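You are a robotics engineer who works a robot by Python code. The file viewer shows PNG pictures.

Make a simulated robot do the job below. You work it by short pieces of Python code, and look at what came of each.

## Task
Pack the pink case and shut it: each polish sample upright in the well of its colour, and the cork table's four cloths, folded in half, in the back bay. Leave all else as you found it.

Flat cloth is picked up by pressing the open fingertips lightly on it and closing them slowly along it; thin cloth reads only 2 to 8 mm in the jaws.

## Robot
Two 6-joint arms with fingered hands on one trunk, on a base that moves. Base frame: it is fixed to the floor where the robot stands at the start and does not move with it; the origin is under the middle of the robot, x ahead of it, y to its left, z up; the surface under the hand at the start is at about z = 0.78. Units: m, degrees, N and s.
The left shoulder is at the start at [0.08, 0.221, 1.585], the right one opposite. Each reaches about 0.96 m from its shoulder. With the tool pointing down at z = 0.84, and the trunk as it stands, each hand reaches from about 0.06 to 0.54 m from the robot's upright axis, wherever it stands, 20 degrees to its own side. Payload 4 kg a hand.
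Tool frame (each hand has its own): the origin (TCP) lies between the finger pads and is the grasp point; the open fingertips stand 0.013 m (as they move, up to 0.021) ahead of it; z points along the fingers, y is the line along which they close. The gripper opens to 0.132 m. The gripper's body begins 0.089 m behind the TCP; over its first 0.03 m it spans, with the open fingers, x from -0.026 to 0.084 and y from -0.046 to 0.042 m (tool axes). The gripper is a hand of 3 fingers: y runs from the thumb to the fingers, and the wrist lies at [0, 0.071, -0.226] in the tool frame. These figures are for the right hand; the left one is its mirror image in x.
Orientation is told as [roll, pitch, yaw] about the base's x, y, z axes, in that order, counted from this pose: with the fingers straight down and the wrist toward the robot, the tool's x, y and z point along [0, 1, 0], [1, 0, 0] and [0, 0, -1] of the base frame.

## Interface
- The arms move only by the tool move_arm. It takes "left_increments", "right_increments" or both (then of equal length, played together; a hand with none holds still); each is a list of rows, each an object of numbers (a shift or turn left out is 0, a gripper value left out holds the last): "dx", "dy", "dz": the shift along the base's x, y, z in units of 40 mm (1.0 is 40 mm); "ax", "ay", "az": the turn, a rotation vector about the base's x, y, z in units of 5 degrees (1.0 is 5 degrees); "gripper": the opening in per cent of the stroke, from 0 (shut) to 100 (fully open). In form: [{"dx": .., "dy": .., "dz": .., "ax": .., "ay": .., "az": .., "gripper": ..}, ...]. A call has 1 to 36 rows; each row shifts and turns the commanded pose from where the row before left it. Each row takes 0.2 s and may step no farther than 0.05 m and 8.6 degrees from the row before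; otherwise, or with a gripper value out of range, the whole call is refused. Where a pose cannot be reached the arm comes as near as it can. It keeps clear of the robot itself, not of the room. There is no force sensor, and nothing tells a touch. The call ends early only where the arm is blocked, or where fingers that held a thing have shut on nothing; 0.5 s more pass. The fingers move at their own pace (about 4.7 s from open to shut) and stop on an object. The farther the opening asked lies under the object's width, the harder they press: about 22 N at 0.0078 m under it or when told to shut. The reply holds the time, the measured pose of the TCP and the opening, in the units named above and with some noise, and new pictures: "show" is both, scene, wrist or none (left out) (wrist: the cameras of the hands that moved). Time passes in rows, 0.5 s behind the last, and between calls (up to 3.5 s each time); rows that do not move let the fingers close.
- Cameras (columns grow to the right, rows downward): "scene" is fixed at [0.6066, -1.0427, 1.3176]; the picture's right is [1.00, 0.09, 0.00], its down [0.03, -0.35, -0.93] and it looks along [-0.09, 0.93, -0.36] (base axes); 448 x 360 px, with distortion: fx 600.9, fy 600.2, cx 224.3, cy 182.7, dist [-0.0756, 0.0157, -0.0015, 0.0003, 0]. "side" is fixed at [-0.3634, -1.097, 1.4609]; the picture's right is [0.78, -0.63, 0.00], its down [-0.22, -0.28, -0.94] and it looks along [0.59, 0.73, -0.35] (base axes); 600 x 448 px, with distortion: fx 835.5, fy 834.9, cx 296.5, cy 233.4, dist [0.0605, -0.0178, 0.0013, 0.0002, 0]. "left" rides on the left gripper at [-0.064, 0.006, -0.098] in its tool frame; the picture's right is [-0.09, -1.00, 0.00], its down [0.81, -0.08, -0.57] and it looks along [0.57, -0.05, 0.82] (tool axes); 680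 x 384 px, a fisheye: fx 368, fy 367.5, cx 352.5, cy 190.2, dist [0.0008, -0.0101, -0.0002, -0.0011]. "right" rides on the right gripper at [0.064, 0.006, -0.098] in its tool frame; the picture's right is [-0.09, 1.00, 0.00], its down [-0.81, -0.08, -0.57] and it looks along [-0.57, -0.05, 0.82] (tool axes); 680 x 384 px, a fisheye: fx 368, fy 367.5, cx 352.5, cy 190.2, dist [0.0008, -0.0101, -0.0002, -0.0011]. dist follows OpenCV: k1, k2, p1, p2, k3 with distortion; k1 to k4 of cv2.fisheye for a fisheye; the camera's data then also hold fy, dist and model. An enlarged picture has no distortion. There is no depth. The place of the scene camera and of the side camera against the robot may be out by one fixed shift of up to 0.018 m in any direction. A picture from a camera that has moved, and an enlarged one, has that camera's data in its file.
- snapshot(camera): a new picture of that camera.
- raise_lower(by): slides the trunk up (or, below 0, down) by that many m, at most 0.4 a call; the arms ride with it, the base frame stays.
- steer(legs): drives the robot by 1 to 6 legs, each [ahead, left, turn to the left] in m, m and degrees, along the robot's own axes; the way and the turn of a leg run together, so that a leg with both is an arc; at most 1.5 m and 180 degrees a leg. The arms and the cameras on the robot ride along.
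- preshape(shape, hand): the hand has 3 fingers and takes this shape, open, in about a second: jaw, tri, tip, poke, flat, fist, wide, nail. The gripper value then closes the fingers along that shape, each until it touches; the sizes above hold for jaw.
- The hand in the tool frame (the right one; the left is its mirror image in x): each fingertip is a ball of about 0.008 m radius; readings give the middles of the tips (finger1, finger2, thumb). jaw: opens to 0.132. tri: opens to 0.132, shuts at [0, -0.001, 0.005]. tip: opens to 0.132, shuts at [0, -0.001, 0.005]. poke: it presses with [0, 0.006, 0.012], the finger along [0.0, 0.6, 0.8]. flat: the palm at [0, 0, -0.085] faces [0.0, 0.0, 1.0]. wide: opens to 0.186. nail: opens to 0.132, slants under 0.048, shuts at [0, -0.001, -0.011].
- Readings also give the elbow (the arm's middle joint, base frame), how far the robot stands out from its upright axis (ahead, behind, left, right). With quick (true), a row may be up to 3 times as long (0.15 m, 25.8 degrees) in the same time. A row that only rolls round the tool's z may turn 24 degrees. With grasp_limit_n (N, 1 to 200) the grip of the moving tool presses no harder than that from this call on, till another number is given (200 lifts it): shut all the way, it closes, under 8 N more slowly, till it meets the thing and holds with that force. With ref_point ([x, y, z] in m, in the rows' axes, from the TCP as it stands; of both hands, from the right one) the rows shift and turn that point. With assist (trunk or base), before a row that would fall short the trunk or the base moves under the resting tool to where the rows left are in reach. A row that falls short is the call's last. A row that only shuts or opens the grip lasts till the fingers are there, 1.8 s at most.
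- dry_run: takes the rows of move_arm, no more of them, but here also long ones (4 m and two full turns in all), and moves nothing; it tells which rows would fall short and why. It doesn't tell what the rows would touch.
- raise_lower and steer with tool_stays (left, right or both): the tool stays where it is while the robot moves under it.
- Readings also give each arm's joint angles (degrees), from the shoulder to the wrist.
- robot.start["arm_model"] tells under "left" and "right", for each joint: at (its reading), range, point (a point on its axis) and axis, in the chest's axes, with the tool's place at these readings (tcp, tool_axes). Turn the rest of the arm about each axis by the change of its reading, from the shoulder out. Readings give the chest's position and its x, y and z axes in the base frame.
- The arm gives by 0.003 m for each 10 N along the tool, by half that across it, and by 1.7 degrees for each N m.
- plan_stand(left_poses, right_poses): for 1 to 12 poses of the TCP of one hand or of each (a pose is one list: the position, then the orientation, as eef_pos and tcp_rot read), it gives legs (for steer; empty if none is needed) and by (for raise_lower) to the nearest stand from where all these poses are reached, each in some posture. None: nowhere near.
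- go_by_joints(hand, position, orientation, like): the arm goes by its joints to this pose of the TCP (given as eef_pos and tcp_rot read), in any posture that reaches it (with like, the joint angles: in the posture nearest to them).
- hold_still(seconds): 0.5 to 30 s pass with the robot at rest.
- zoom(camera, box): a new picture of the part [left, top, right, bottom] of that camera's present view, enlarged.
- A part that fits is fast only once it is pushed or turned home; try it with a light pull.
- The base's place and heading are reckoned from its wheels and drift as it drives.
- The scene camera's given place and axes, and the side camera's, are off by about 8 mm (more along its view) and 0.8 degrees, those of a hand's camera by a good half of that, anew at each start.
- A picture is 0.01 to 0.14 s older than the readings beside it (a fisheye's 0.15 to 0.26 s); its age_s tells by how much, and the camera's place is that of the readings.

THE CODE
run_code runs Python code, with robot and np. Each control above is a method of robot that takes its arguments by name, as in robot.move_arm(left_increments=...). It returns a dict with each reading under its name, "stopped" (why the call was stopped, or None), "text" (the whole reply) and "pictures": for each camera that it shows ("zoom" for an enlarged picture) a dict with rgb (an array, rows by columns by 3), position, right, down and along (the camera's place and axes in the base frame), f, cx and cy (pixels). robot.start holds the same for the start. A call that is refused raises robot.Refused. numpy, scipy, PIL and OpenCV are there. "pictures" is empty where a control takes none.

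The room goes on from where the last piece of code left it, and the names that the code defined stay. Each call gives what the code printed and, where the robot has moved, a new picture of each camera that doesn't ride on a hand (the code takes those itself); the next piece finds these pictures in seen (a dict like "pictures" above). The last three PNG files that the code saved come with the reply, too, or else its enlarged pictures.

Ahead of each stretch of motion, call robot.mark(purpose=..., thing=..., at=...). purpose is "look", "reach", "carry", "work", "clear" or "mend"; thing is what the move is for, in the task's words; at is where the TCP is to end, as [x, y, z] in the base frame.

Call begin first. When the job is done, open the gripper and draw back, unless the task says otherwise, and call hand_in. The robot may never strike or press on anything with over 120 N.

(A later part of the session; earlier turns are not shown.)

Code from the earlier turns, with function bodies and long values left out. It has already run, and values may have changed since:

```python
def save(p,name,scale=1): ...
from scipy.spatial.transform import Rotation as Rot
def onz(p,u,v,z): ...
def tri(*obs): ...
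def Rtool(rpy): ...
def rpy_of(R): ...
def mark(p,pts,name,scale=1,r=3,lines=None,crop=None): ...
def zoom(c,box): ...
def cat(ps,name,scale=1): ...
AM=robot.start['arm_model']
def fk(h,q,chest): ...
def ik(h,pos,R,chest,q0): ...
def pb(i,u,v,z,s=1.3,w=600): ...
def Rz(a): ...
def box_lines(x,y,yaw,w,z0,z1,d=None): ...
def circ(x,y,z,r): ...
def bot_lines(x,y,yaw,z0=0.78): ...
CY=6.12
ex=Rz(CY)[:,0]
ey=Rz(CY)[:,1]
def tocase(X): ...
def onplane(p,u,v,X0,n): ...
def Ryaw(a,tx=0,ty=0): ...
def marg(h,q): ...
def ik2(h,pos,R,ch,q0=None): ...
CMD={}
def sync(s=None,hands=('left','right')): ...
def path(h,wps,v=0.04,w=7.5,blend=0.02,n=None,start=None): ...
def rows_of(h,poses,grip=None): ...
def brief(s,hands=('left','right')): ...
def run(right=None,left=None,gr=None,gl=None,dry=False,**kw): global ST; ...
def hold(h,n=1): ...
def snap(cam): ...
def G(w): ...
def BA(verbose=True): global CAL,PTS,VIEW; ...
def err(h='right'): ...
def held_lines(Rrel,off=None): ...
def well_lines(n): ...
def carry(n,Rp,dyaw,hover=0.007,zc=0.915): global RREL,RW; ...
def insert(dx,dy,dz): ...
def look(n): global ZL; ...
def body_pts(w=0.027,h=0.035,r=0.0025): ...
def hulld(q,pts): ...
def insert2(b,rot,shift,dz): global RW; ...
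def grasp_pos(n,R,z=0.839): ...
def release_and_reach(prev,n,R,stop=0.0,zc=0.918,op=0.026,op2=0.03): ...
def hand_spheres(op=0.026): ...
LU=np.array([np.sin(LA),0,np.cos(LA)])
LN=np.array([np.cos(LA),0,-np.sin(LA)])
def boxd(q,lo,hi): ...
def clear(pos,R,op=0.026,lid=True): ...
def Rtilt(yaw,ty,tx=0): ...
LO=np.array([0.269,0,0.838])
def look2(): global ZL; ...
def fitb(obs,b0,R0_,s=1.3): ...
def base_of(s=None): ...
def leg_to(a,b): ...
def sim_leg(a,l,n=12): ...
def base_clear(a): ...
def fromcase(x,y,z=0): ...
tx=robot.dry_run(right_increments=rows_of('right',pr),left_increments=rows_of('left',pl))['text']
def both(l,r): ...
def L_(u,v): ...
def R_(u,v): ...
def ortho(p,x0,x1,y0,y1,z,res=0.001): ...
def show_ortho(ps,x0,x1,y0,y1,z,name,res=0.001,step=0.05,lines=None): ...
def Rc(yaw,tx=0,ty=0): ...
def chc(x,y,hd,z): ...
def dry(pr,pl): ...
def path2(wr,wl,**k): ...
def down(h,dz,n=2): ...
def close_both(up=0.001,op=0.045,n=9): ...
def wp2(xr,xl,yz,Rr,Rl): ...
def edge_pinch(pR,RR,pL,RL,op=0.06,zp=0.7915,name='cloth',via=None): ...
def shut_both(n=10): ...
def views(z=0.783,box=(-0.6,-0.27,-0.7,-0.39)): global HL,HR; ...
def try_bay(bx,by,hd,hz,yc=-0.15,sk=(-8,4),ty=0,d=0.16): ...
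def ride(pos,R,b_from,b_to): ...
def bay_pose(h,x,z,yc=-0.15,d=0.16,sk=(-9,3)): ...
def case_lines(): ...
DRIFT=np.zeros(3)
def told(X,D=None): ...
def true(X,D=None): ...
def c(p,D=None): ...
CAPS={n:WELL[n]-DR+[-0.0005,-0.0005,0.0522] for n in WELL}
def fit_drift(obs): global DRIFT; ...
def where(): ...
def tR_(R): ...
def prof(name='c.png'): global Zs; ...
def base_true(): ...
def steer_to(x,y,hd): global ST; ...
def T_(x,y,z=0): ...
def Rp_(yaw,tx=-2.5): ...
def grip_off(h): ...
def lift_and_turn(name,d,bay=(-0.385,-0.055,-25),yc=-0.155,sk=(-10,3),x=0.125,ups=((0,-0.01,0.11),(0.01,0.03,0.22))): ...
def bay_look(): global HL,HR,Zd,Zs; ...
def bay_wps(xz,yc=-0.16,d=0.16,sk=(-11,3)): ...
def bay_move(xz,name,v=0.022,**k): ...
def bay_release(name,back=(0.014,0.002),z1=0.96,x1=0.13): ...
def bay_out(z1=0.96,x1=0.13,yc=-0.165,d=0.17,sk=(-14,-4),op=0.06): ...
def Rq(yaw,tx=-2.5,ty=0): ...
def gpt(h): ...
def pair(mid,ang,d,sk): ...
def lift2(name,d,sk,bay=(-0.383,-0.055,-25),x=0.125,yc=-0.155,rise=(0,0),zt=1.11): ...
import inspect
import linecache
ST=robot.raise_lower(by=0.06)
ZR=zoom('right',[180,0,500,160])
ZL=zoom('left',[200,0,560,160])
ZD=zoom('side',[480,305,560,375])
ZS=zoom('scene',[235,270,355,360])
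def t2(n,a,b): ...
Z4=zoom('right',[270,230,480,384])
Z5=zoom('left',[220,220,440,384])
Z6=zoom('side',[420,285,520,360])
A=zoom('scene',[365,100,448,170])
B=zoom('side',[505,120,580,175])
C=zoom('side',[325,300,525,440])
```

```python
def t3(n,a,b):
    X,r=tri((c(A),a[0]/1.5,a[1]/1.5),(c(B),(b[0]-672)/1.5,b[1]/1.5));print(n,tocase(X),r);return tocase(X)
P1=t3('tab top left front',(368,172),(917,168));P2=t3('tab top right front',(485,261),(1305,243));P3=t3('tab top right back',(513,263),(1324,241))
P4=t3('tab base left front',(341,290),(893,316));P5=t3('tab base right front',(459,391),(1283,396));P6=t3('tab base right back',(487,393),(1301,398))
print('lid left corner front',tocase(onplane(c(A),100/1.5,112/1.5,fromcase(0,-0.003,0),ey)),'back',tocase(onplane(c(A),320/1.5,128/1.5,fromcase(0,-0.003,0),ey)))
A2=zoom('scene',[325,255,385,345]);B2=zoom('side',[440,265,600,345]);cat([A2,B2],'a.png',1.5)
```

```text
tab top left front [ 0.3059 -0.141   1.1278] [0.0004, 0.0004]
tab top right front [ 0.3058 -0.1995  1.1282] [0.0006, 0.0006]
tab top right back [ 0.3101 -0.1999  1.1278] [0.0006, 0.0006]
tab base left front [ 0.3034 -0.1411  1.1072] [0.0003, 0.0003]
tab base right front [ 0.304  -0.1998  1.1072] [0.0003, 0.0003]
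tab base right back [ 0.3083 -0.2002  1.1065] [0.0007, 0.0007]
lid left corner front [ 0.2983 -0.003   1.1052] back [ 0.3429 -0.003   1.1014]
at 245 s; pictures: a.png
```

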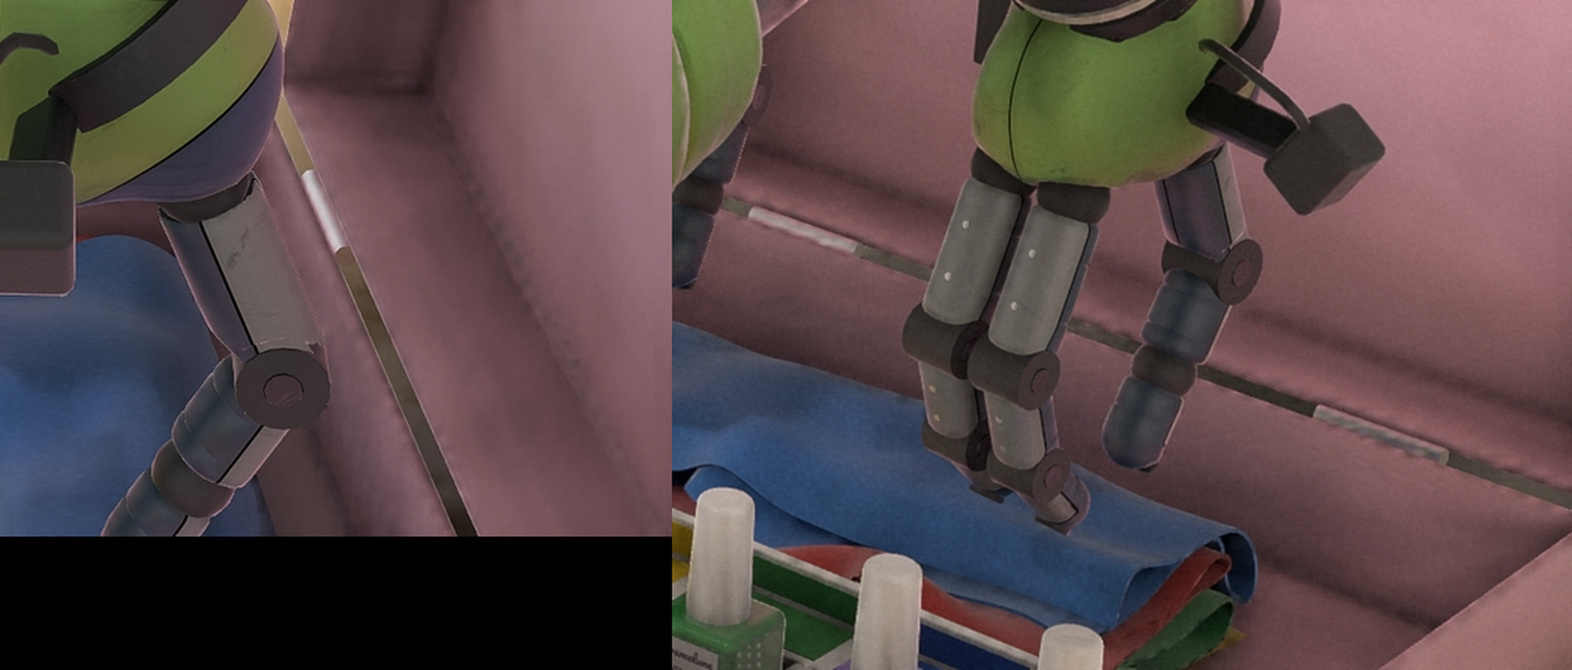

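```python
for a,b in(((308,172),(751,212)),((339,250),(861,251))):
    X,r=tri((c(A2),a[0]/1.5,a[1]/1.5),(c(B2),(b[0]-672)/1.5,b[1]/1.5));print('hinge',tocase(X),r)
for u,v in((1318,411),(1446,458)): print(tocase(onz(c(B2),(u-672)/1.5,v/1.5,0.836)))
HG=np.array([0.268,0.836])
def lidf(th): t=np.radians(th);return np.array([-np.cos(t),0,np.sin(t)]),np.array([np.sin(t),0,np.cos(t)])
def lidp(th,r,n,y=-0.17): u,nn=lidf(th);return np.array([HG[0],y,HG[1]])+r*u+n*nn
def Rl(phi,yaw=180): return Rz(CY)@Rot.from_euler('y',-phi,degrees=True).as_matrix()@Rtool([0,0,yaw])
print(Rz(-CY)@Rl(30))
TH0=96.3
for P in(P1,P3,P4,P6):
    u,nn=lidf(TH0);d=P-lidp(TH0,0,0);print(round(d@u,4),round(d@nn,4))
bT=base_true();bx,by=tocase([bT[0],bT[1],0])[:2];hd=bT[2]-CY
for h in('right','left'):
  for zc in(1.436,1.52):
    ch=chc(bx,by,hd,zc);q0=ST[h+'_joint angles'];print(h,zc)
    for th,phi in((96,5),(96,15),(75,25),(55,35),(35,45),(15,50),(0,45),(0,60),(0,75)):
        P=lidp(th,0.283,0.008);q,e=ik2(h,fromcase(*P),Rl(phi),ch,q0);pts=fk(h,q,ch)[2]
        print('  ',th,phi,np.round(q).astype(int).tolist(),e,'elbow',tocase(pts[3]).round(2),'wrist',tocase(pts[5]).round(2));q0=q
```

```text
hinge [ 0.2671 -0.0497  0.8375] [0.0005, 0.0005]
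hinge [ 0.2657 -0.0924  0.8385] [0.0008, 0.0008]
[ 0.2695 -0.2497  0.836 ]
[ 0.2684 -0.2911  0.836 ]
[[-0.    -0.866  0.5  ]
 [-1.     0.    -0.   ]
 [-0.    -0.5   -0.866]]
0.2942 0.0057
0.2947 0.0099
0.2734 0.0054
0.2733 0.0104
right 1.436
   96 5 [-35, 49, 0, 67, -8, -72, -170] 0.0 elbow [-0.1  -0.23  1.22] wrist [ 0.22 -0.17  1.33]
   96 15 [-36, 42, 0, 78, -10, -65, -169] 0.0 elbow [-0.13 -0.23  1.18] wrist [ 0.18 -0.17  1.32]
   75 25 [-39, 21, 0, 107, -14, -65, -168] 0.0 elbow [-0.24 -0.24  1.1 ] wrist [ 0.04 -0.17  1.29]
   55 35 [-44, 0, 0, 122, -24, -52, -159] 0.0 elbow [-0.37 -0.27  1.06] wrist [-0.08 -0.17  1.22]
   35 45 [-50, -18, 0, 122, -55, -32, -127] 0.0 elbow [-0.48 -0.32  1.07] wrist [-0.17 -0.17  1.11]
   15 50 [-57, -24, 0, 109, -99, -33, -80] 0.0 elbow [-0.51 -0.35  1.08] wrist [-0.22 -0.17  1.01]
   0 45 [-57, -23, 0, 98, -103, -33, -71] 0.0 elbow [-0.5  -0.34  1.08] wrist [-0.22 -0.17  0.95]
   0 60 [-61, -21, 0, 86, -130, -49, -45] 0.0 elbow [-0.48 -0.34  1.07] wrist [-0.25 -0.17  0.9 ]
   0 75 [-62, -16, 0, 70, -144, -70, -31] 0.0 elbow [-0.46 -0.32  1.06] wrist [-0.25 -0.17  0.83]
right 1.52
   96 5 [-35, 45, 0, 61, -8, -61, -168] 0.0 elbow [-0.12 -0.23  1.28] wrist [ 0.22 -0.17  1.34]
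   96 15 [-36, 37, 0, 71, -11, -54, -167] 0.0 elbow [-0.15 -0.23  1.25] wrist [ 0.18 -0.17  1.32]
   75 25 [-39, 16, 0, 100, -16, -53, -164] 0.0 elbow [-0.27 -0.25  1.17] wrist [ 0.04 -0.17  1.29]
   55 35 [-44, -4, 0, 112, -30, -38, -150] 0.0 elbow [-0.39 -0.28  1.14] wrist [-0.07 -0.17  1.22]
   35 45 [-50, -18, 0, 108, -78, -26, -100] 0.0 elbow [-0.48 -0.32  1.15] wrist [-0.17 -0.17  1.11]
   15 50 [-57, -20, 0, 91, -117, -37, -57] 0.0 elbow [-0.48 -0.34  1.16] wrist [-0.22 -0.17  1.01]
   0 45 [-57, -16, 0, 78, -121, -39, -49] 0.0 elbow [-0.46 -0.32  1.15] wrist [-0.22 -0.17  0.95]
   0 60 [-61, -12, 0, 62, -138, -60, -31] 0.0 elbow [-0.44 -0.31  1.15] wrist [-0.25 -0.17  0.9 ]
   0 75 [-62, 1, 0, 30, -147, -89, -18] 0.0 elbow [-0.37 -0.26  1.15] wrist [-0.25 -0.17  0.83]
left 1.436
   96 5 [-9, 33, 0, 97, -23, -90, -155] 0.0 elbow [-0.02 -0.01  1.14] wrist [ 0.22 -0.17  1.33]
   96 15 [-11, 28, 0, 103, -29, -82, -153] 0.0 elbow [-0.05 -0.    1.12] wrist [ 0.18 -0.17  1.32]
   75 25 [-23, 12, 0, 121, -42, -81, -147] 0.0 elbow [-0.14  0.03  1.08] wrist [ 0.04 -0.17  1.29]
   55 35 [-38, -3, 0, 127, -62, -77, -130] 0.0 elbow [-0.21  0.1   1.06] wrist [-0.08 -0.17  1.22]
   35 45 [-55, -13, 0, 118, -82, -81, -106] 0.0 elbow [-0.23  0.16  1.06] wrist [-0.17 -0.17  1.11]
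   15 50 [-66, -14, 0, 101, -90, -90, -87] 0.0 elbow [-0.22  0.17  1.06] wrist [-0.22 -0.17  1.01]
   0 45 [-66, -12, 0, 90, -85, -90, -78] 0.0 elbow [-0.22  0.16  1.06] wrist [-0.22 -0.17  0.95]
   0 60 [-70, -8, 0, 76, -97, -98, -69] 0.0 elbow [-0.22  0.13  1.06] wrist [-0.25 -0.17  0.9 ]
   0 75 [-72, -1, 0, 56, -108, -109, -60] 0.0 elbow [-0.22  0.09  1.06] wrist [-0.25 -0.17  0.83]
left 1.52
   96 5 [-9, 27, 0, 92, -23, -80, -151] 0.0 elbow [-0.05  0.01  1.2 ] wrist [ 0.22 -0.17  1.34]
   96 15 [-11, 22, 0, 97, -30, -72, -147] 0.0 elbow [-0.08  0.02  1.19] wrist [ 0.18 -0.17  1.32]
   75 25 [-23, 6, 0, 114, -45, -71, -137] 0.0 elbow [-0.17  0.06  1.15] wrist [ 0.04 -0.17  1.29]
   55 35 [-39, -8, 0, 116, -66, -71, -116] 0.0 elbow [-0.23  0.13  1.14] wrist [-0.08 -0.17  1.22]
   35 45 [-55, -14, 0, 104, -85, -80, -92] 0.0 elbow [-0.23  0.17  1.15] wrist [-0.17 -0.17  1.11]
   15 50 [-66, -10, 0, 83, -90, -90, -73] 0.0 elbow [-0.22  0.15  1.14] wrist [-0.22 -0.17  1.01]
   0 45 [-66, -6, 0, 68, -85, -88, -63] 0.0 elbow [-0.22  0.12  1.14] wrist [-0.22 -0.17  0.95]
   0 60 [-71, 2, 0, 47, -94, -100, -50] 0.0 elbow [-0.23  0.06  1.15] wrist [-0.25 -0.17  0.9 ]
   0 75 [-72, 17, 0, 12, -97, -111, -32] 0.0153 elbow [-0.24 -0.03  1.17] wrist [-0.25 -0.16  0.86]
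at 245 s; pictures: none, as the robot has not moved
```

```python
HG=np.array([0.2685,0.838]);TH0=96.3
def lid_pose(th,phi,op,rf,nf,yaw=178,y=-0.17):
    """TCP pose (told frame) with the fingertips' middle at (rf,nf) of the lid standing at th"""
    R=Rl(phi,yaw);F=fromcase(*lidp(th,rf,nf,y));t=op/2+0.0085
    return told(F-R@np.array([0,t,0.005])),tR_(R)
def lid_clear(p,R,op,th):
    pt=true(p);Rt=Rz(-DRIFT[2])@R;Sx=hand_spheres(op);X=tocase(pt+Sx[:,:3]@Rt.T);r=Sx[:,3];u,nn=lidf(th);d=X-lidp(th,0,0,0)
    q=np.c_[d@nn,X[:,1],d@u]
    body=boxd(q,np.array([0,-0.339,0.003]),np.array([0.046,0,0.2713]))-r;tab=boxd(q,np.array([0.005,-0.2,0.27]),np.array([0.0101,-0.141,0.2925]))-r
    cs=boxd(X,np.array([0,-0.339,0.78]),np.array([0.265,0,0.835]))-r
    th_=slice(0,11);fi=slice(11,41);re=slice(41,None)
    return dict(wall=(0.37-X[:,0]-r).min(),th_body=body[th_].min(),th_tab=tab[th_].min(),f_body=body[fi].min(),f_tab=tab[fi].min(),rest=min(body[re].min(),tab[re].min()),case=cs.min())
def pc(d): return ' '.join(f'{k} {v*1000:.0f}' for k,v in d.items())
KEY=[(96.3,15,0.022,0.2715,-0.0135),(90,17,0.022,0.273,-0.019),(80,21,0.022,0.277,-0.02),(70,25,0.022,0.281,-0.02),(60,30,0.022,0.283,-0.02),
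     (60,30,0.022,0.283,-0.004),(50,38,0.046,0.283,-0.004),(40,40,0.062,0.283,-0.004),(25,40,0.074,0.283,-0.004),(10,40,0.084,0.283,-0.004),(0,40,0.088,0.283,-0.004)]
for k in KEY:
    p,R=lid_pose(*k);print(k,tocase(true(p)).round(3),pc(lid_clear(p,R,k[2],k[0])))
p0,R0=lid_pose(*KEY[0]);u0=fromcase(*lidp(TH0,1,0))-fromcase(*lidp(TH0,0,0));u0=Rz(DRIFT[2])@u0
wr=[(CMD['right'][0]+[0,0,0.05],CMD['right'][1]),(T_(0.18,-0.205,1.06),tR_(Rl(6,174))),(T_(0.225,-0.18,1.16),tR_(Rl(13,177))),(p0+u0*0.045,R0)]
wl=[(CMD['left'][0]+[0,0,0.05],CMD['left'][1]),(T_(0.12,-0.03,0.985),tR_(Rc(192))),(T_(0.03,0.11,1.0),tR_(Rc(195)))]
pr,pl=path2(wr,wl,v=0.035)
print(len(pr));
for p,R in pr: print(tocase(true(p)).round(3),pc(lid_clear(p,R,0.028,TH0)))
rest=[lid_pose(*k) for k in KEY]
tx=robot.dry_run(right_increments=rows_of('right',pr+rest),left_increments=rows_of('left',pl+[pl[-1]]*len(rest)))['text'];print(tx)
```

```text
(96.3, 15, 0.022, 0.2715, -0.0135) [ 0.302 -0.171  1.119] wall 14 th_body 6 th_tab 3 f_body 4 f_tab 9 rest 77 case 266
(90, 17, 0.022, 0.273, -0.019) [ 0.267 -0.171  1.121] wall 52 th_body 5 th_tab -2 f_body 10 f_tab 15 rest 78 case 267
(80, 21, 0.022, 0.277, -0.02) [ 0.217 -0.171  1.119] wall 105 th_body 5 th_tab -2 f_body 11 f_tab 16 rest 80 case 263
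(70, 25, 0.022, 0.281, -0.02) [ 0.169 -0.171  1.108] wall 157 th_body 5 th_tab -1 f_body 13 f_tab 16 rest 81 case 251
(60, 30, 0.022, 0.283, -0.02) [ 0.124 -0.171  1.087] wall 208 th_body 3 th_tab -1 f_body 14 f_tab 16 rest 81 case 229
(60, 30, 0.022, 0.283, -0.004) [ 0.138 -0.171  1.095] wall 194 th_body 3 th_tab 15 f_body 3 f_tab -0 rest 81 case 237
(50, 38, 0.046, 0.283, -0.004) [ 0.105 -0.171  1.076] wall 228 th_body 7 th_tab 39 f_body 3 f_tab -0 rest 80 case 208
(40, 40, 0.062, 0.283, -0.004) [ 0.076 -0.171  1.046] wall 252 th_body 18 th_tab 54 f_body 3 f_tab -0 rest 78 case 173
(25, 40, 0.074, 0.283, -0.004) [ 0.042 -0.172  0.987] wall 281 th_body 23 th_tab 63 f_body 3 f_tab -0 rest 77 case 110
(10, 40, 0.084, 0.283, -0.004) [ 0.025 -0.172  0.919] wall 295 th_body 18 th_tab 72 f_body 3 f_tab -0 rest 67 case 40
(0, 40, 0.088, 0.283, -0.004) [ 0.022 -0.172  0.872] wall 295 th_body 9 th_tab 76 f_body 3 f_tab -1 rest 59 case 5
52
[ 0.164 -0.235  0.873] wall 139 th_body 46 th_tab 169 f_body 118 f_tab 205 rest 71 case 24
[ 0.164 -0.234  0.903] wall 139 th_body 49 th_tab 147 f_body 121 f_tab 187 rest 74 case 54
[ 0.165 -0.233  0.913] wall 140 th_body 51 th_tab 141 f_body 120 f_tab 179 rest 75 case 64
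[ 0.166 -0.232  0.92 ] wall 142 th_body 53 th_tab 138 f_body 117 f_tab 172 rest 75 case 71
[ 0.166 -0.231  0.927] wall 144 th_body 57 th_tab 135 f_body 114 f_tab 165 rest 76 case 77
[ 0.167 -0.229  0.933] wall 147 th_body 61 th_tab 132 f_body 112 f_tab 158 rest 77 case 84
[ 0.168 -0.228  0.94 ] wall 151 th_body 65 th_tab 130 f_body 108 f_tab 150 rest 78 case 90
[ 0.168 -0.227  0.947] wall 156 th_body 70 th_tab 128 f_body 105 f_tab 143 rest 80 case 96
[ 0.169 -0.225  0.954] wall 154 th_body 76 th_tab 127 f_body 102 f_tab 135 rest 80 case 103
[ 0.17  -0.224  0.96 ] wall 142 th_body 82 th_tab 126 f_body 99 f_tab 127 rest 79 case 109
[ 0.17  -0.223  0.967] wall 130 th_body 89 th_tab 125 f_body 96 f_tab 120 rest 78 case 116
[ 0.171 -0.222  0.974] wall 117 th_body 95 th_tab 125 f_body 93 f_tab 112 rest 71 case 122
[ 0.172 -0.22   0.98 ] wall 105 th_body 102 th_tab 125 f_body 88 f_tab 105 rest 64 case 129
[ 0.172 -0.219  0.987] wall 93 th_body 106 th_tab 125 f_body 81 f_tab 98 rest 58 case 135
[ 0.173 -0.218  0.994] wall 82 th_body 109 th_tab 125 f_body 74 f_tab 91 rest 54 case 142
[ 0.174 -0.216  1.001] wall 71 th_body 112 th_tab 126 f_body 69 f_tab 86 rest 52 case 148
[ 0.175 -0.215  1.007] wall 61 th_body 114 th_tab 127 f_body 63 f_tab 81 rest 52 case 155
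[ 0.175 -0.214  1.014] wall 53 th_body 117 th_tab 128 f_body 58 f_tab 76 rest 54 case 162
[ 0.176 -0.213  1.021] wall 45 th_body 119 th_tab 129 f_body 54 f_tab 72 rest 57 case 168
[ 0.177 -0.211  1.027] wall 39 th_body 121 th_tab 130 f_body 51 f_tab 68 rest 61 case 175
[ 0.177 -0.21   1.034] wall 34 th_body 123 th_tab 131 f_body 49 f_tab 64 rest 63 case 182
[ 0.178 -0.209  1.041] wall 31 th_body 124 th_tab 131 f_body 47 f_tab 61 rest 65 case 188
[ 0.179 -0.207  1.048] wall 29 th_body 125 th_tab 132 f_body 47 f_tab 59 rest 65 case 195
[ 0.179 -0.206  1.054] wall 29 th_body 125 th_tab 132 f_body 47 f_tab 58 rest 66 case 202
[ 0.183 -0.203  1.067] wall 27 th_body 123 th_tab 132 f_body 46 f_tab 52 rest 69 case 214
[ 0.196 -0.196  1.096] wall 23 th_body 113 th_tab 121 f_body 42 f_tab 43 rest 81 case 244
[ 0.21  -0.188  1.127] wall 17 th_body 103 th_tab 108 f_body 45 f_tab 43 rest 101 case 276
[ 0.223 -0.181  1.155] wall 12 th_body 98 th_tab 98 f_body 56 f_tab 45 rest 122 case 305
[ 0.228 -0.18   1.16 ] wall 6 th_body 95 th_tab 94 f_body 57 f_tab 45 rest 126 case 310
[ 0.232 -0.179  1.16 ] wall 4 th_body 92 th_tab 90 f_body 54 f_tab 43 rest 125 case 310
[ 0.235 -0.179  1.16 ] wall 3 th_body 88 th_tab 86 f_body 52 f_tab 41 rest 124 case 310
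[ 0.239 -0.178  1.161] wall 4 th_body 84 th_tab 81 f_body 50 f_tab 39 rest 124 case 310
[ 0.242 -0.178  1.161] wall 6 th_body 80 th_tab 77 f_body 48 f_tab 38 rest 124 case 309
[ 0.246 -0.178  1.161] wall 10 th_body 75 th_tab 72 f_body 47 f_tab 36 rest 123 case 309
[ 0.249 -0.177  1.161] wall 15 th_body 71 th_tab 66 f_body 45 f_tab 34 rest 123 case 309
[ 0.253 -0.177  1.161] wall 22 th_body 67 th_tab 61 f_body 44 f_tab 32 rest 123 case 309
[ 0.256 -0.176  1.162] wall 30 th_body 63 th_tab 56 f_body 44 f_tab 31 rest 123 case 309
[ 0.26  -0.176  1.162] wall 38 th_body 59 th_tab 51 f_body 43 f_tab 30 rest 123 case 308
[ 0.263 -0.176  1.162] wall 48 th_body 55 th_tab 46 f_body 43 f_tab 29 rest 123 case 308
[ 0.267 -0.175  1.162] wall 58 th_body 52 th_tab 41 f_body 42 f_tab 29 rest 123 case 308
[ 0.27  -0.175  1.162] wall 68 th_body 50 th_tab 37 f_body 42 f_tab 28 rest 123 case 308
[ 0.274 -0.174  1.162] wall 75 th_body 48 th_tab 33 f_body 41 f_tab 28 rest 123 case 308
[ 0.277 -0.174  1.163] wall 66 th_body 47 th_tab 30 f_body 41 f_tab 27 rest 123 case 308
[ 0.281 -0.174  1.163] wall 57 th_body 47 th_tab 28 f_body 41 f_tab 27 rest 123 case 308
[ 0.285 -0.173  1.163] wall 48 th_body 47 th_tab 27 f_body 41 f_tab 27 rest 123 case 308
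[ 0.288 -0.173  1.163] wall 40 th_body 48 th_tab 27 f_body 40 f_tab 26 rest 123 case 308
[ 0.292 -0.172  1.163] wall 33 th_body 48 th_tab 27 f_body 40 f_tab 26 rest 122 case 308
[ 0.295 -0.172  1.163] wall 26 th_body 49 th_tab 28 f_body 40 f_tab 25 rest 121 case 308
[ 0.299 -0.172  1.164] wall 20 th_body 50 th_tab 29 f_body 39 f_tab 24 rest 121 case 309
[ 0.302 -0.171  1.164] wall 14 th_body 51 th_tab 31 f_body 39 f_tab 24 rest 120 case 309
[ 0.306 -0.171  1.164] wall 10 th_body 52 th_tab 33 f_body 38 f_tab 23 rest 119 case 310
[ 0.307 -0.171  1.164] wall 8 th_body 52 th_tab 33 f_body 38 f_tab 22 rest 119 case 310
Traceback (most recent call last):
  File "code129", line 25, in <module>
    tx=robot.dry_run(right_increments=rows_of('right',pr+rest),left_increments=rows_of('left',pl+[pl[-1]]*len(rest)))['text'];print(tx)
       ~~~~~~~~~~~~~^^^^^^^^^^^^^^^^^^^^^^^^^^^^^^^^^^^^^^^^^^^^^^^^^^^^^^^^^^^^^^^^^^^^^^^^^^^^^^^^^^^^^^^^^^^^^^^^^
Refused: the rows must be a list of 1 to 36 entries
at 245 s; pictures: none, as the robot has not moved
```

```python
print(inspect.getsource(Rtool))
import types,builtins,dis
used={}
for n_,f_ in list(globals().items()):
    if isinstance(f_,types.FunctionType) and f_.__code__.co_filename.startswith('code'):
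        def walk(co):
            for ins in dis.get_instructions(co):
                if ins.opname=='LOAD_GLOBAL': yield ins.argval
            for k_ in co.co_consts:
                if isinstance(k_,types.CodeType): yield from walk(k_)
        for g_ in set(walk(f_.__code__)):
            if g_ in globals() and not isinstance(globals()[g_],(types.FunctionType,types.ModuleType,type)): used.setdefault(g_,[]).append(n_)
for g_,v_ in used.items(): print(g_,v_)
import re
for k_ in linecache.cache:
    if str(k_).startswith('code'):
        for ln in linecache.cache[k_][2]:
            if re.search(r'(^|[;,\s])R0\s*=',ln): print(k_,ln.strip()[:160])
```

```text
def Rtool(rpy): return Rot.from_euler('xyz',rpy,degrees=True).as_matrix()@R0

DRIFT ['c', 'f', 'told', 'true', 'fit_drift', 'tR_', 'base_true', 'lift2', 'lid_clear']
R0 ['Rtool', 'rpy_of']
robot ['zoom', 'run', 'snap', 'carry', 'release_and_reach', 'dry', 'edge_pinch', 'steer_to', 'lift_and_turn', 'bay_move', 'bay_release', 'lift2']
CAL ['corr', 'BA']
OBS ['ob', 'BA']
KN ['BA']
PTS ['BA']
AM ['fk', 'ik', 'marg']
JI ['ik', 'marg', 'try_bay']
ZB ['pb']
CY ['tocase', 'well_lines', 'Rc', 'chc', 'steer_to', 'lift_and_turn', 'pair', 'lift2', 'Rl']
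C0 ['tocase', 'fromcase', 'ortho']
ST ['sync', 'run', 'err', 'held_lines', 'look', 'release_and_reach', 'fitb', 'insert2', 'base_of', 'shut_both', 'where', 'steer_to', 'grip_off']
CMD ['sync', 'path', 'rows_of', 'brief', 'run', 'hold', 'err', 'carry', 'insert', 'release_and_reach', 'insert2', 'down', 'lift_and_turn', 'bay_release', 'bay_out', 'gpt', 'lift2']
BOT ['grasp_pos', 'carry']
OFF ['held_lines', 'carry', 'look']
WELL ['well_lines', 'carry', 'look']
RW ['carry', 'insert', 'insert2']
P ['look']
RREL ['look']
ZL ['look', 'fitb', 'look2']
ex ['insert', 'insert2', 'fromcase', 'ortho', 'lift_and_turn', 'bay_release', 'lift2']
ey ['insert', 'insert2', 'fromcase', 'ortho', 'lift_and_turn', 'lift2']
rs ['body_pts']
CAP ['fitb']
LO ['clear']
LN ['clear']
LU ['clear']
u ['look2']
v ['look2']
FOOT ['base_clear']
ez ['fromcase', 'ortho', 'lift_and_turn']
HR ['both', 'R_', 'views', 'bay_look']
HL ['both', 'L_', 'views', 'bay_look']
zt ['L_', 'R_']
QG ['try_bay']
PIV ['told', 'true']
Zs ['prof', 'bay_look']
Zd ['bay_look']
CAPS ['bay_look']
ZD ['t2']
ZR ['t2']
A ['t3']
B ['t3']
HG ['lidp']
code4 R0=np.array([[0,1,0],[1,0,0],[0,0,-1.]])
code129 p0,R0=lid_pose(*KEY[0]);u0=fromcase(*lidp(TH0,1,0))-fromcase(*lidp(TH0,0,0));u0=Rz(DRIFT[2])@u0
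at 245 s; pictures: none, as the robot has not moved
```

```python
R0=np.array([[0,1,0],[1,0,0],[0,0,-1.]])
print(rpy_of(CMD['right'][1]),ST['right_tcp_rot'])
pS,RS=lid_pose(*KEY[0]);u0=told(fromcase(*lidp(TH0,1,0)))-told(fromcase(*lidp(TH0,0,0)))
pPre=pS+u0*0.04-0.004*ex
wr=[(CMD['right'][0]+[0,0,0.05],CMD['right'][1]),(T_(0.19,-0.205,1.06),tR_(Rl(7,174))),(T_(0.235,-0.18,1.155),tR_(Rl(13,177))),(pPre,RS)]
wl=[(CMD['left'][0]+[0,0,0.05],CMD['left'][1]),(T_(0.12,-0.03,0.985),tR_(Rc(192))),(T_(0.03,0.11,1.0),tR_(Rc(195)))]
pr,pl=path2(wr,wl,v=0.033)
print(len(pr))
for (p,R),(p2,R2) in zip(pr,pl): print(tocase(true(p)).round(3),pc(lid_clear(p,R,0.028,TH0)),tocase(true(p2)).round(3))
arc=[lid_pose(*k) for k in KEY]
tx=robot.dry_run(right_increments=rows_of('right',pr+arc),left_increments=rows_of('left',pl+[pl[-1]]*len(arc)))['text'];print(tx)
```

```text
[  0.       0.     178.4203] [-0.1, 0.0, 178.5]
13
[ 0.164 -0.235  0.872] wall 139 th_body 45 th_tab 170 f_body 118 f_tab 206 rest 70 case 23 [ 0.173 -0.078  0.869]
[ 0.165 -0.234  0.904] wall 138 th_body 48 th_tab 146 f_body 121 f_tab 186 rest 73 case 55 [ 0.172 -0.077  0.896]
[ 0.169 -0.229  0.935] wall 135 th_body 49 th_tab 123 f_body 120 f_tab 169 rest 75 case 86 [ 0.164 -0.07   0.919]
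[ 0.174 -0.223  0.967] wall 131 th_body 48 th_tab 104 f_body 118 f_tab 156 rest 76 case 116 [ 0.151 -0.058  0.939]
[ 0.18  -0.217  0.998] wall 126 th_body 47 th_tab 85 f_body 117 f_tab 147 rest 77 case 147 [ 0.137 -0.046  0.959]
[ 0.185 -0.211  1.029] wall 122 th_body 47 th_tab 64 f_body 115 f_tab 145 rest 81 case 177 [ 0.124 -0.033  0.978]
[ 0.191 -0.205  1.059] wall 117 th_body 45 th_tab 51 f_body 112 f_tab 134 rest 89 case 208 [ 0.11  -0.014  0.987]
[ 0.203 -0.198  1.088] wall 106 th_body 43 th_tab 43 f_body 103 f_tab 114 rest 96 case 236 [0.095 0.008 0.989]
[ 0.217 -0.19   1.116] wall 94 th_body 48 th_tab 45 f_body 92 f_tab 98 rest 108 case 263 [0.081 0.031 0.992]
[ 0.231 -0.183  1.144] wall 82 th_body 49 th_tab 45 f_body 83 f_tab 86 rest 125 case 290 [0.066 0.054 0.994]
[ 0.255 -0.177  1.156] wall 59 th_body 44 th_tab 31 f_body 65 f_tab 64 rest 125 case 302 [0.052 0.076 0.996]
[ 0.287 -0.173  1.158] wall 28 th_body 44 th_tab 22 f_body 42 f_tab 34 rest 119 case 303 [0.037 0.099 0.999]
[ 0.303 -0.171  1.159] wall 12 th_body 46 th_tab 27 f_body 35 f_tab 21 rest 116 case 305 [0.03 0.11 1.  ]
left hand would fall short: row 13, 14, 15, 16, 17, 18, 19, 20, 21, 22, 23, 24 (row 13: the arm would meet the robot's body; short by 0.007 m and 0.0 degrees; no clear posture reaches the last pose from here; it does with the base -0.071 m ahead and 0.071 to the left; it does with the tool turned by [-14.0, 6.0, 0.0] degrees about the base axes; with assist the robot looks for a place from which the rows are in reach)
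left fingertips at the last pose, as now bent (base frame): [[0.463, -0.052, 0.995], [0.472, -0.074, 0.995], [0.509, -0.046, 0.996]]
right fingertips at the last pose, as now bent (base frame): [[0.504, -0.347, 0.853], [0.502, -0.323, 0.854], [0.537, -0.333, 0.883]]
at 245 s; pictures: scene, side
```

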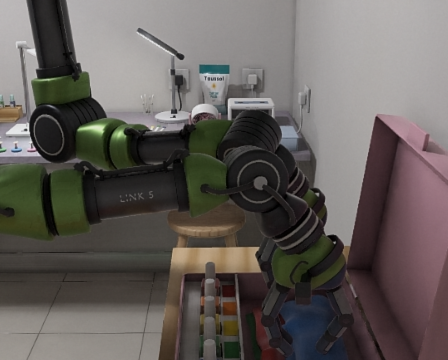

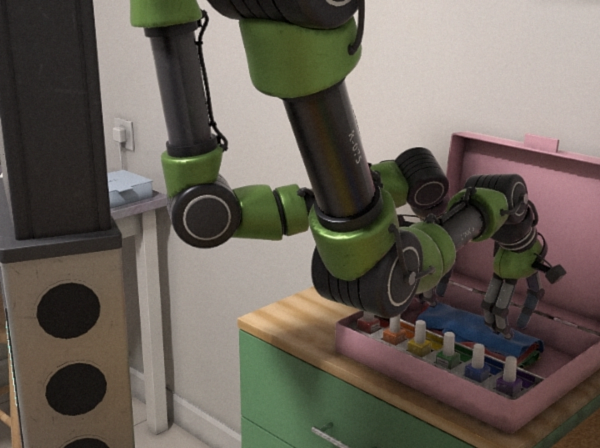

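```python
wl=[(CMD['left'][0]+[0,0,0.05],CMD['left'][1]),(T_(0.145,-0.03,0.97),tR_(Rc(194))),(T_(0.11,0.125,0.98),tR_(Rc(200)))]
pr,pl=path2(wr,wl,v=0.03)
tx=robot.dry_run(right_increments=rows_of('right',pr+arc),left_increments=rows_of('left',pl+[pl[-1]]*len(arc)))['text'];print(len(pr),tx)
if 'short' not in tx:
    robot.mark(purpose='reach',thing='lid of the pink case',at=[float(x) for x in pS])
    run(pr,pl,gr={3:G(0.022)},gl={3:G(0.06)});where();print(ST['right_fingertips'])
    HR=snap('right');HL=snap('left')
    tabp=[fromcase(*lidp(TH0,r_,n_,y_)) for r_ in(0.2713,0.2925) for n_ in(0.005,0.0101) for y_ in(-0.141,-0.2)]
    mark(c(HR),tabp,'a.png',1.6);save(HL,'b.png',1.4)
    A=zoom('scene',[348,60,448,160]);Z3=zoom('side',[440,70,600,190]);cat([A,Z3],'c.png',1.4)
```

```text
14 every row is in reach
left fingertips at the last pose, as now bent (base frame): [[0.54, -0.029, 0.975], [0.551, -0.05, 0.975], [0.586, -0.018, 0.976]]
right fingertips at the last pose, as now bent (base frame): [[0.505, -0.347, 0.853], [0.502, -0.323, 0.854], [0.537, -0.333, 0.883]]
t 248.0 stopped: None chest [0.1013, -0.2682, 1.4358]
  right [0.7957, -0.2967, 1.1586] [-0.5, 15.1, -174.6] w 0.0215 q [-36.1, 44.1, 0.0, 81.2, -11.4, -71.1, -168.1] err mm [ 0.4  1.1 -0.4] [-0.  -0.1  0. ]
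  left [0.5654, -0.029, 0.98] [0.1, -0.1, -152.6] w 0.0592 q [21.4, -13.6, 0.0, 134.7, -14.6, -83.6, -160.2] err mm [-0.6  0.6  0. ] [-0.1  0.  -0. ]
{'right': array([ 0.3033, -0.1695,  1.1586]), 'left': array([0.1095, 0.1257, 0.98  ])}
[[0.0121, 0.0187, 0.0051], [-0.0118, 0.0185, 0.0063], [-0.0002, -0.0203, 0.0045]]
at 248 s; pictures: scene, side, a.png, b.png, c.png
```

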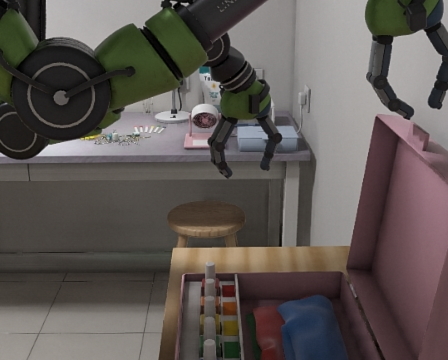

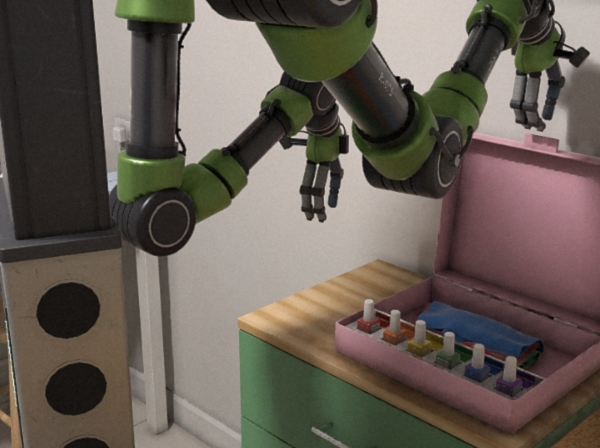

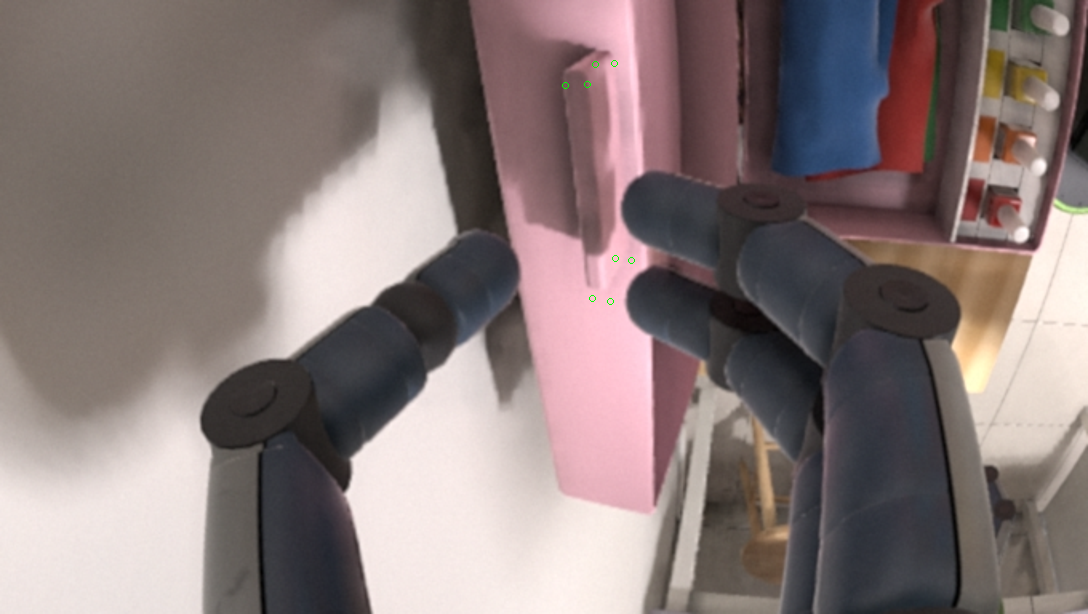

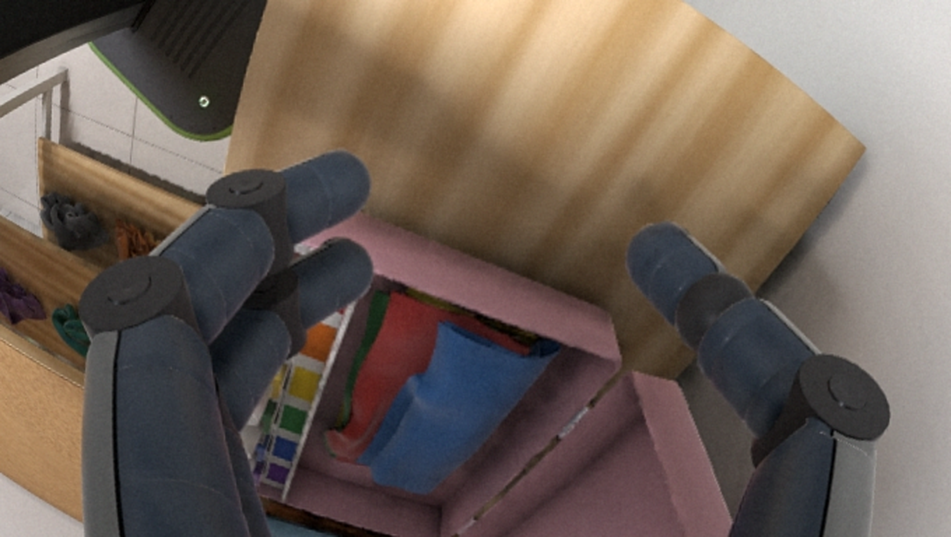

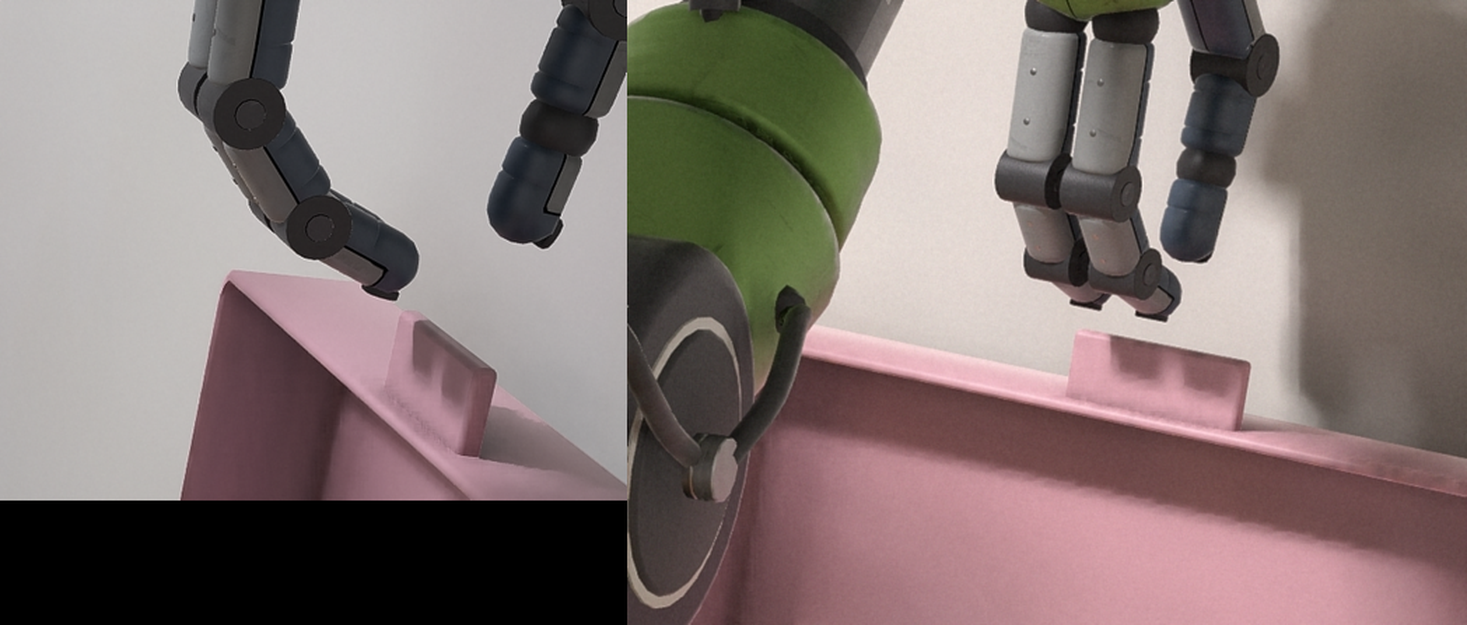

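```python
X,r=tri((c(A),521/1.4,212/1.4),(c(Z3),(1191-627)/1.4,236/1.4));print('thumb seen',tocase(X),r)
Rr_=Rtool(ST['right_tcp_rot']);print('thumb told',tocase(true(np.array(ST['right_eef_pos'])+Rr_@np.array(ST['right_fingertips'][2]))))
for n_,(uu,vv),zz in(('top right back',(564,73),1.128),('top left back',(589,286),1.128),('top left front',(604,288),1.128),('base right front',(610,50),1.107)): print(n_,tocase(onz(c(HR),uu/1.6,vv/1.6,zz)))
Z4=zoom('side',[325,280,600,440]);mark(c(Z4),list(CAPS.values()),'a.png',2)
Z5=zoom('right',[440,0,680,170]);save(Z5,'b.png',1.6)
show_ortho([HR,HL],0.0,0.30,-0.34,0.01,0.805,'c.png',res=0.0005)
```

```text
thumb seen [ 0.3238 -0.1678  1.1604] [0.0003, 0.0003]
thumb told [ 0.3241 -0.17    1.1595]
top right back [ 0.3104 -0.2028  1.128 ]
top left back [ 0.3108 -0.1452  1.128 ]
top left front [ 0.3067 -0.1448  1.128 ]
base right front [ 0.304  -0.2034  1.107 ]
at 248 s; pictures: a.png, b.png, c.png
```

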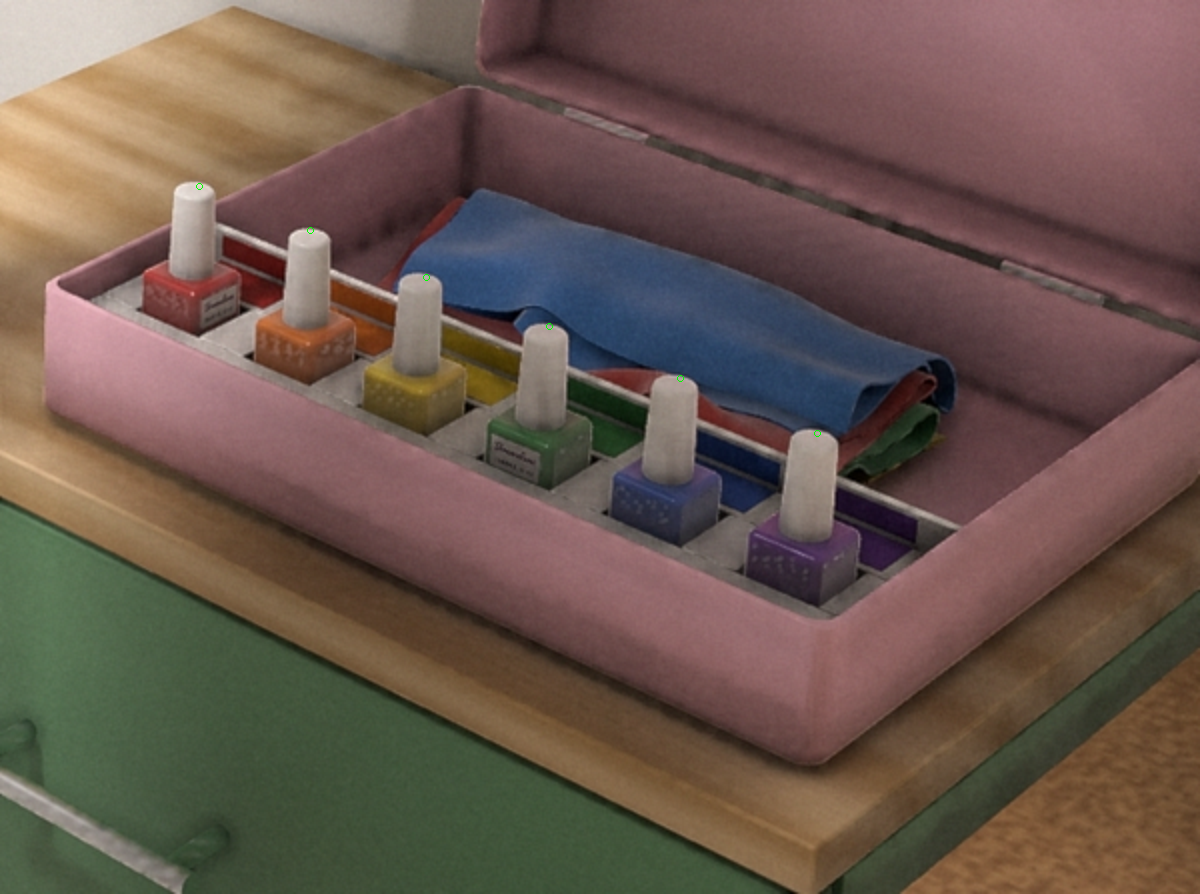

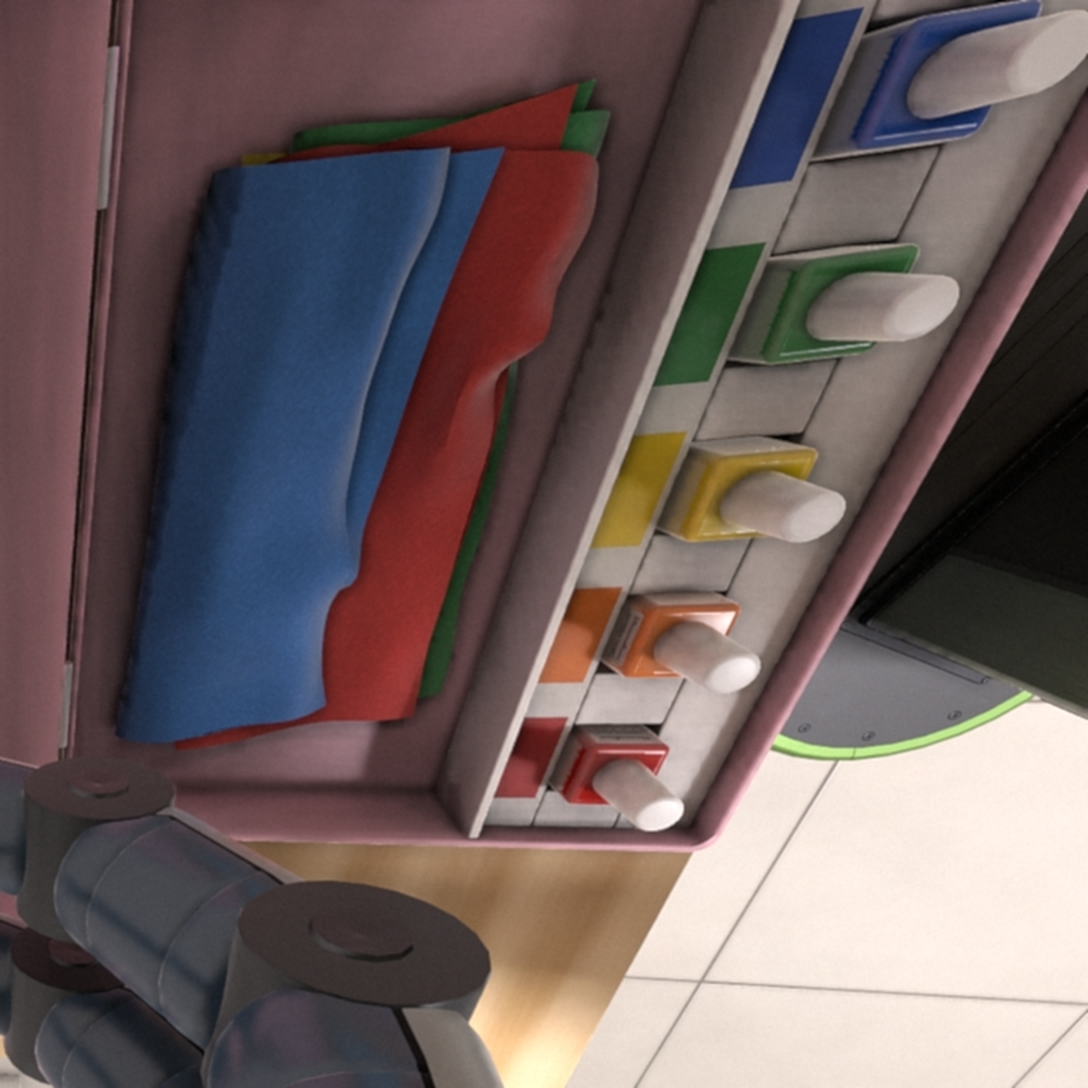

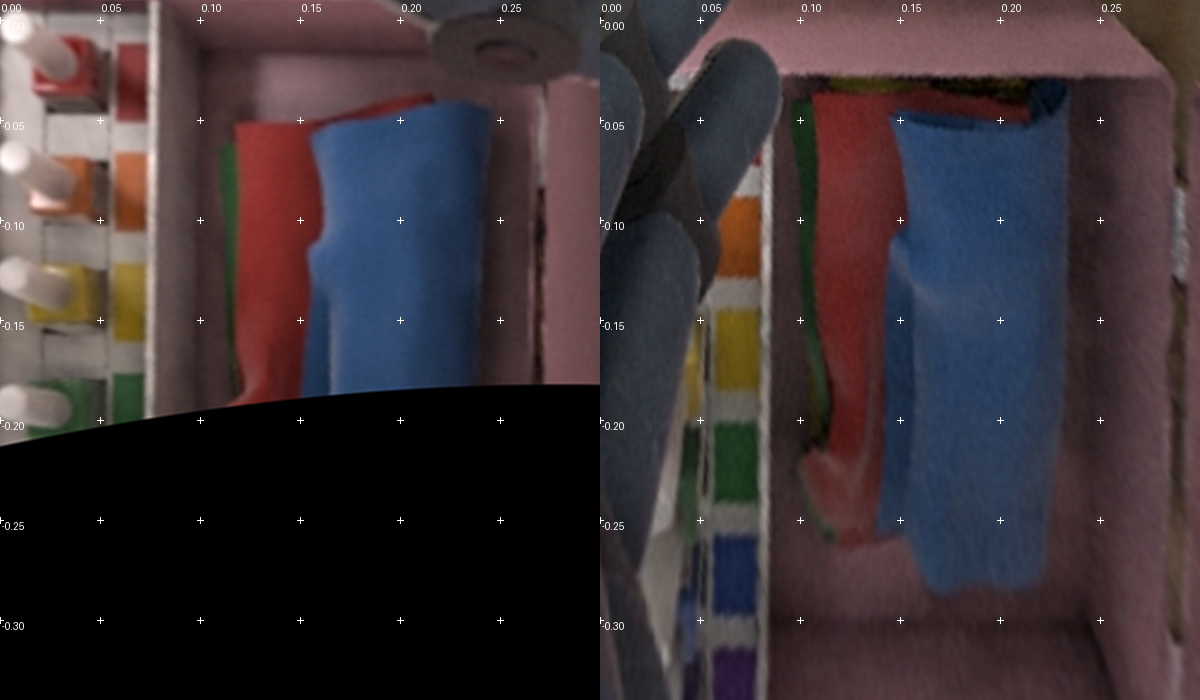

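```python
pts=[((503,148),0.81),((445,148),0.811),((214,172),0.803),((185,300),0.805),((150,530),0.805),((117,735),0.808),((170,742),0.828),((326,706),0.80),((328,610),0.805),((358,572),0.803),((365,530),0.803),((430,350),0.805)]
Q_=np.array([tocase(onz(c(Z5),a/1.6,b/1.6,z_)) for (a,b),z_ in pts]);print(Q_.round(3))
from scipy.spatial import ConvexHull
ar=ConvexHull(Q_[:,:2]).volume;print(ar,ar/0.218**2)
flat=np.array([[-0.2455,-0.7035],[-0.026,-0.708],[-0.0215,-0.81],[-0.033,-0.926],[-0.12,-0.929],[-0.2505,-0.918]]);print('flat',ConvexHull(flat).volume)
```

```text
[[ 0.141 -0.251  0.81 ]
 [ 0.158 -0.254  0.811]
 [ 0.229 -0.259  0.803]
 [ 0.235 -0.222  0.805]
 [ 0.239 -0.139  0.805]
 [ 0.244 -0.045  0.808]
 [ 0.221 -0.05   0.828]
 [ 0.152 -0.055  0.8  ]
 [ 0.161 -0.101  0.805]
 [ 0.152 -0.116  0.803]
 [ 0.153 -0.133  0.803]
 [ 0.146 -0.195  0.805]]
0.018870919118750003 0.39708187692008257
flat 0.04880987500000002
at 248 s; pictures: none, as the robot has not moved
```

```python
from scipy.interpolate import PchipInterpolator as PC
def arc_rows(keys,ths,**k):
    K=np.array(keys)[::-1];f_=PC(K[:,0],K[:,1:]);return [lid_pose(t_,*f_(t_),**k) for t_ in ths],[float(f_(t_)[1]) for t_ in ths]
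K1=[(96.3,15,0.022,0.2715,-0.0135),(90,17,0.022,0.2735,-0.0135),(80,21,0.022,0.277,-0.0135),(70,25,0.022,0.281,-0.0135),(60,29,0.022,0.2835,-0.0135)]
pS,RS=lid_pose(*K1[0],y=-0.172)
p1=path('right',[(pS+u0*0.018,RS),(pS,RS)],v=0.015,blend=0.005)
a1,_=arc_rows(K1,[95.3,93.8,91.5,88,84,80,76,72,68,64,61.2,60],y=-0.172)
robot.mark(purpose='reach',thing='lid of the pink case',at=[float(x) for x in pS])
run(p1)
if not ST['stopped'] and np.abs(err('right')).max()<0.002:
    robot.mark(purpose='work',thing='lid of the pink case',at=[float(x) for x in a1[-1][0]])
    run(a1)
print(ST['right_fingertips'])
HR=snap('right');A=zoom('scene',[220,80,400,230]);save(HR,'a.png',1.5);save(A,'b.png',2)
```

```text
t 250.0 stopped: None chest [0.1013, -0.2682, 1.4358]
  right [0.7946, -0.2989, 1.1196] [-0.5, 15.0, -174.6] w 0.0215 q [-36.0, 41.0, 0.0, 79.9, -11.6, -66.9, -167.3] err mm [-0.6  1.1  0.4] [-0. -0.  0.]
t 252.9 stopped: None chest [0.1003, -0.2685, 1.4358]
  right [0.6238, -0.3219, 1.0916] [-1.1, 29.2, -174.7] w 0.0218 q [-42.4, 7.7, 0.0, 121.2, -20.2, -62.2, -162.3] err mm [-0.1  0.4  1. ] [ 0.  -0.2  0.2]
[[0.0121, 0.0187, 0.0051], [-0.0118, 0.0185, 0.0063], [-0.0002, -0.0203, 0.0045]]
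at 253 s; pictures: scene, side, a.png, b.png
```

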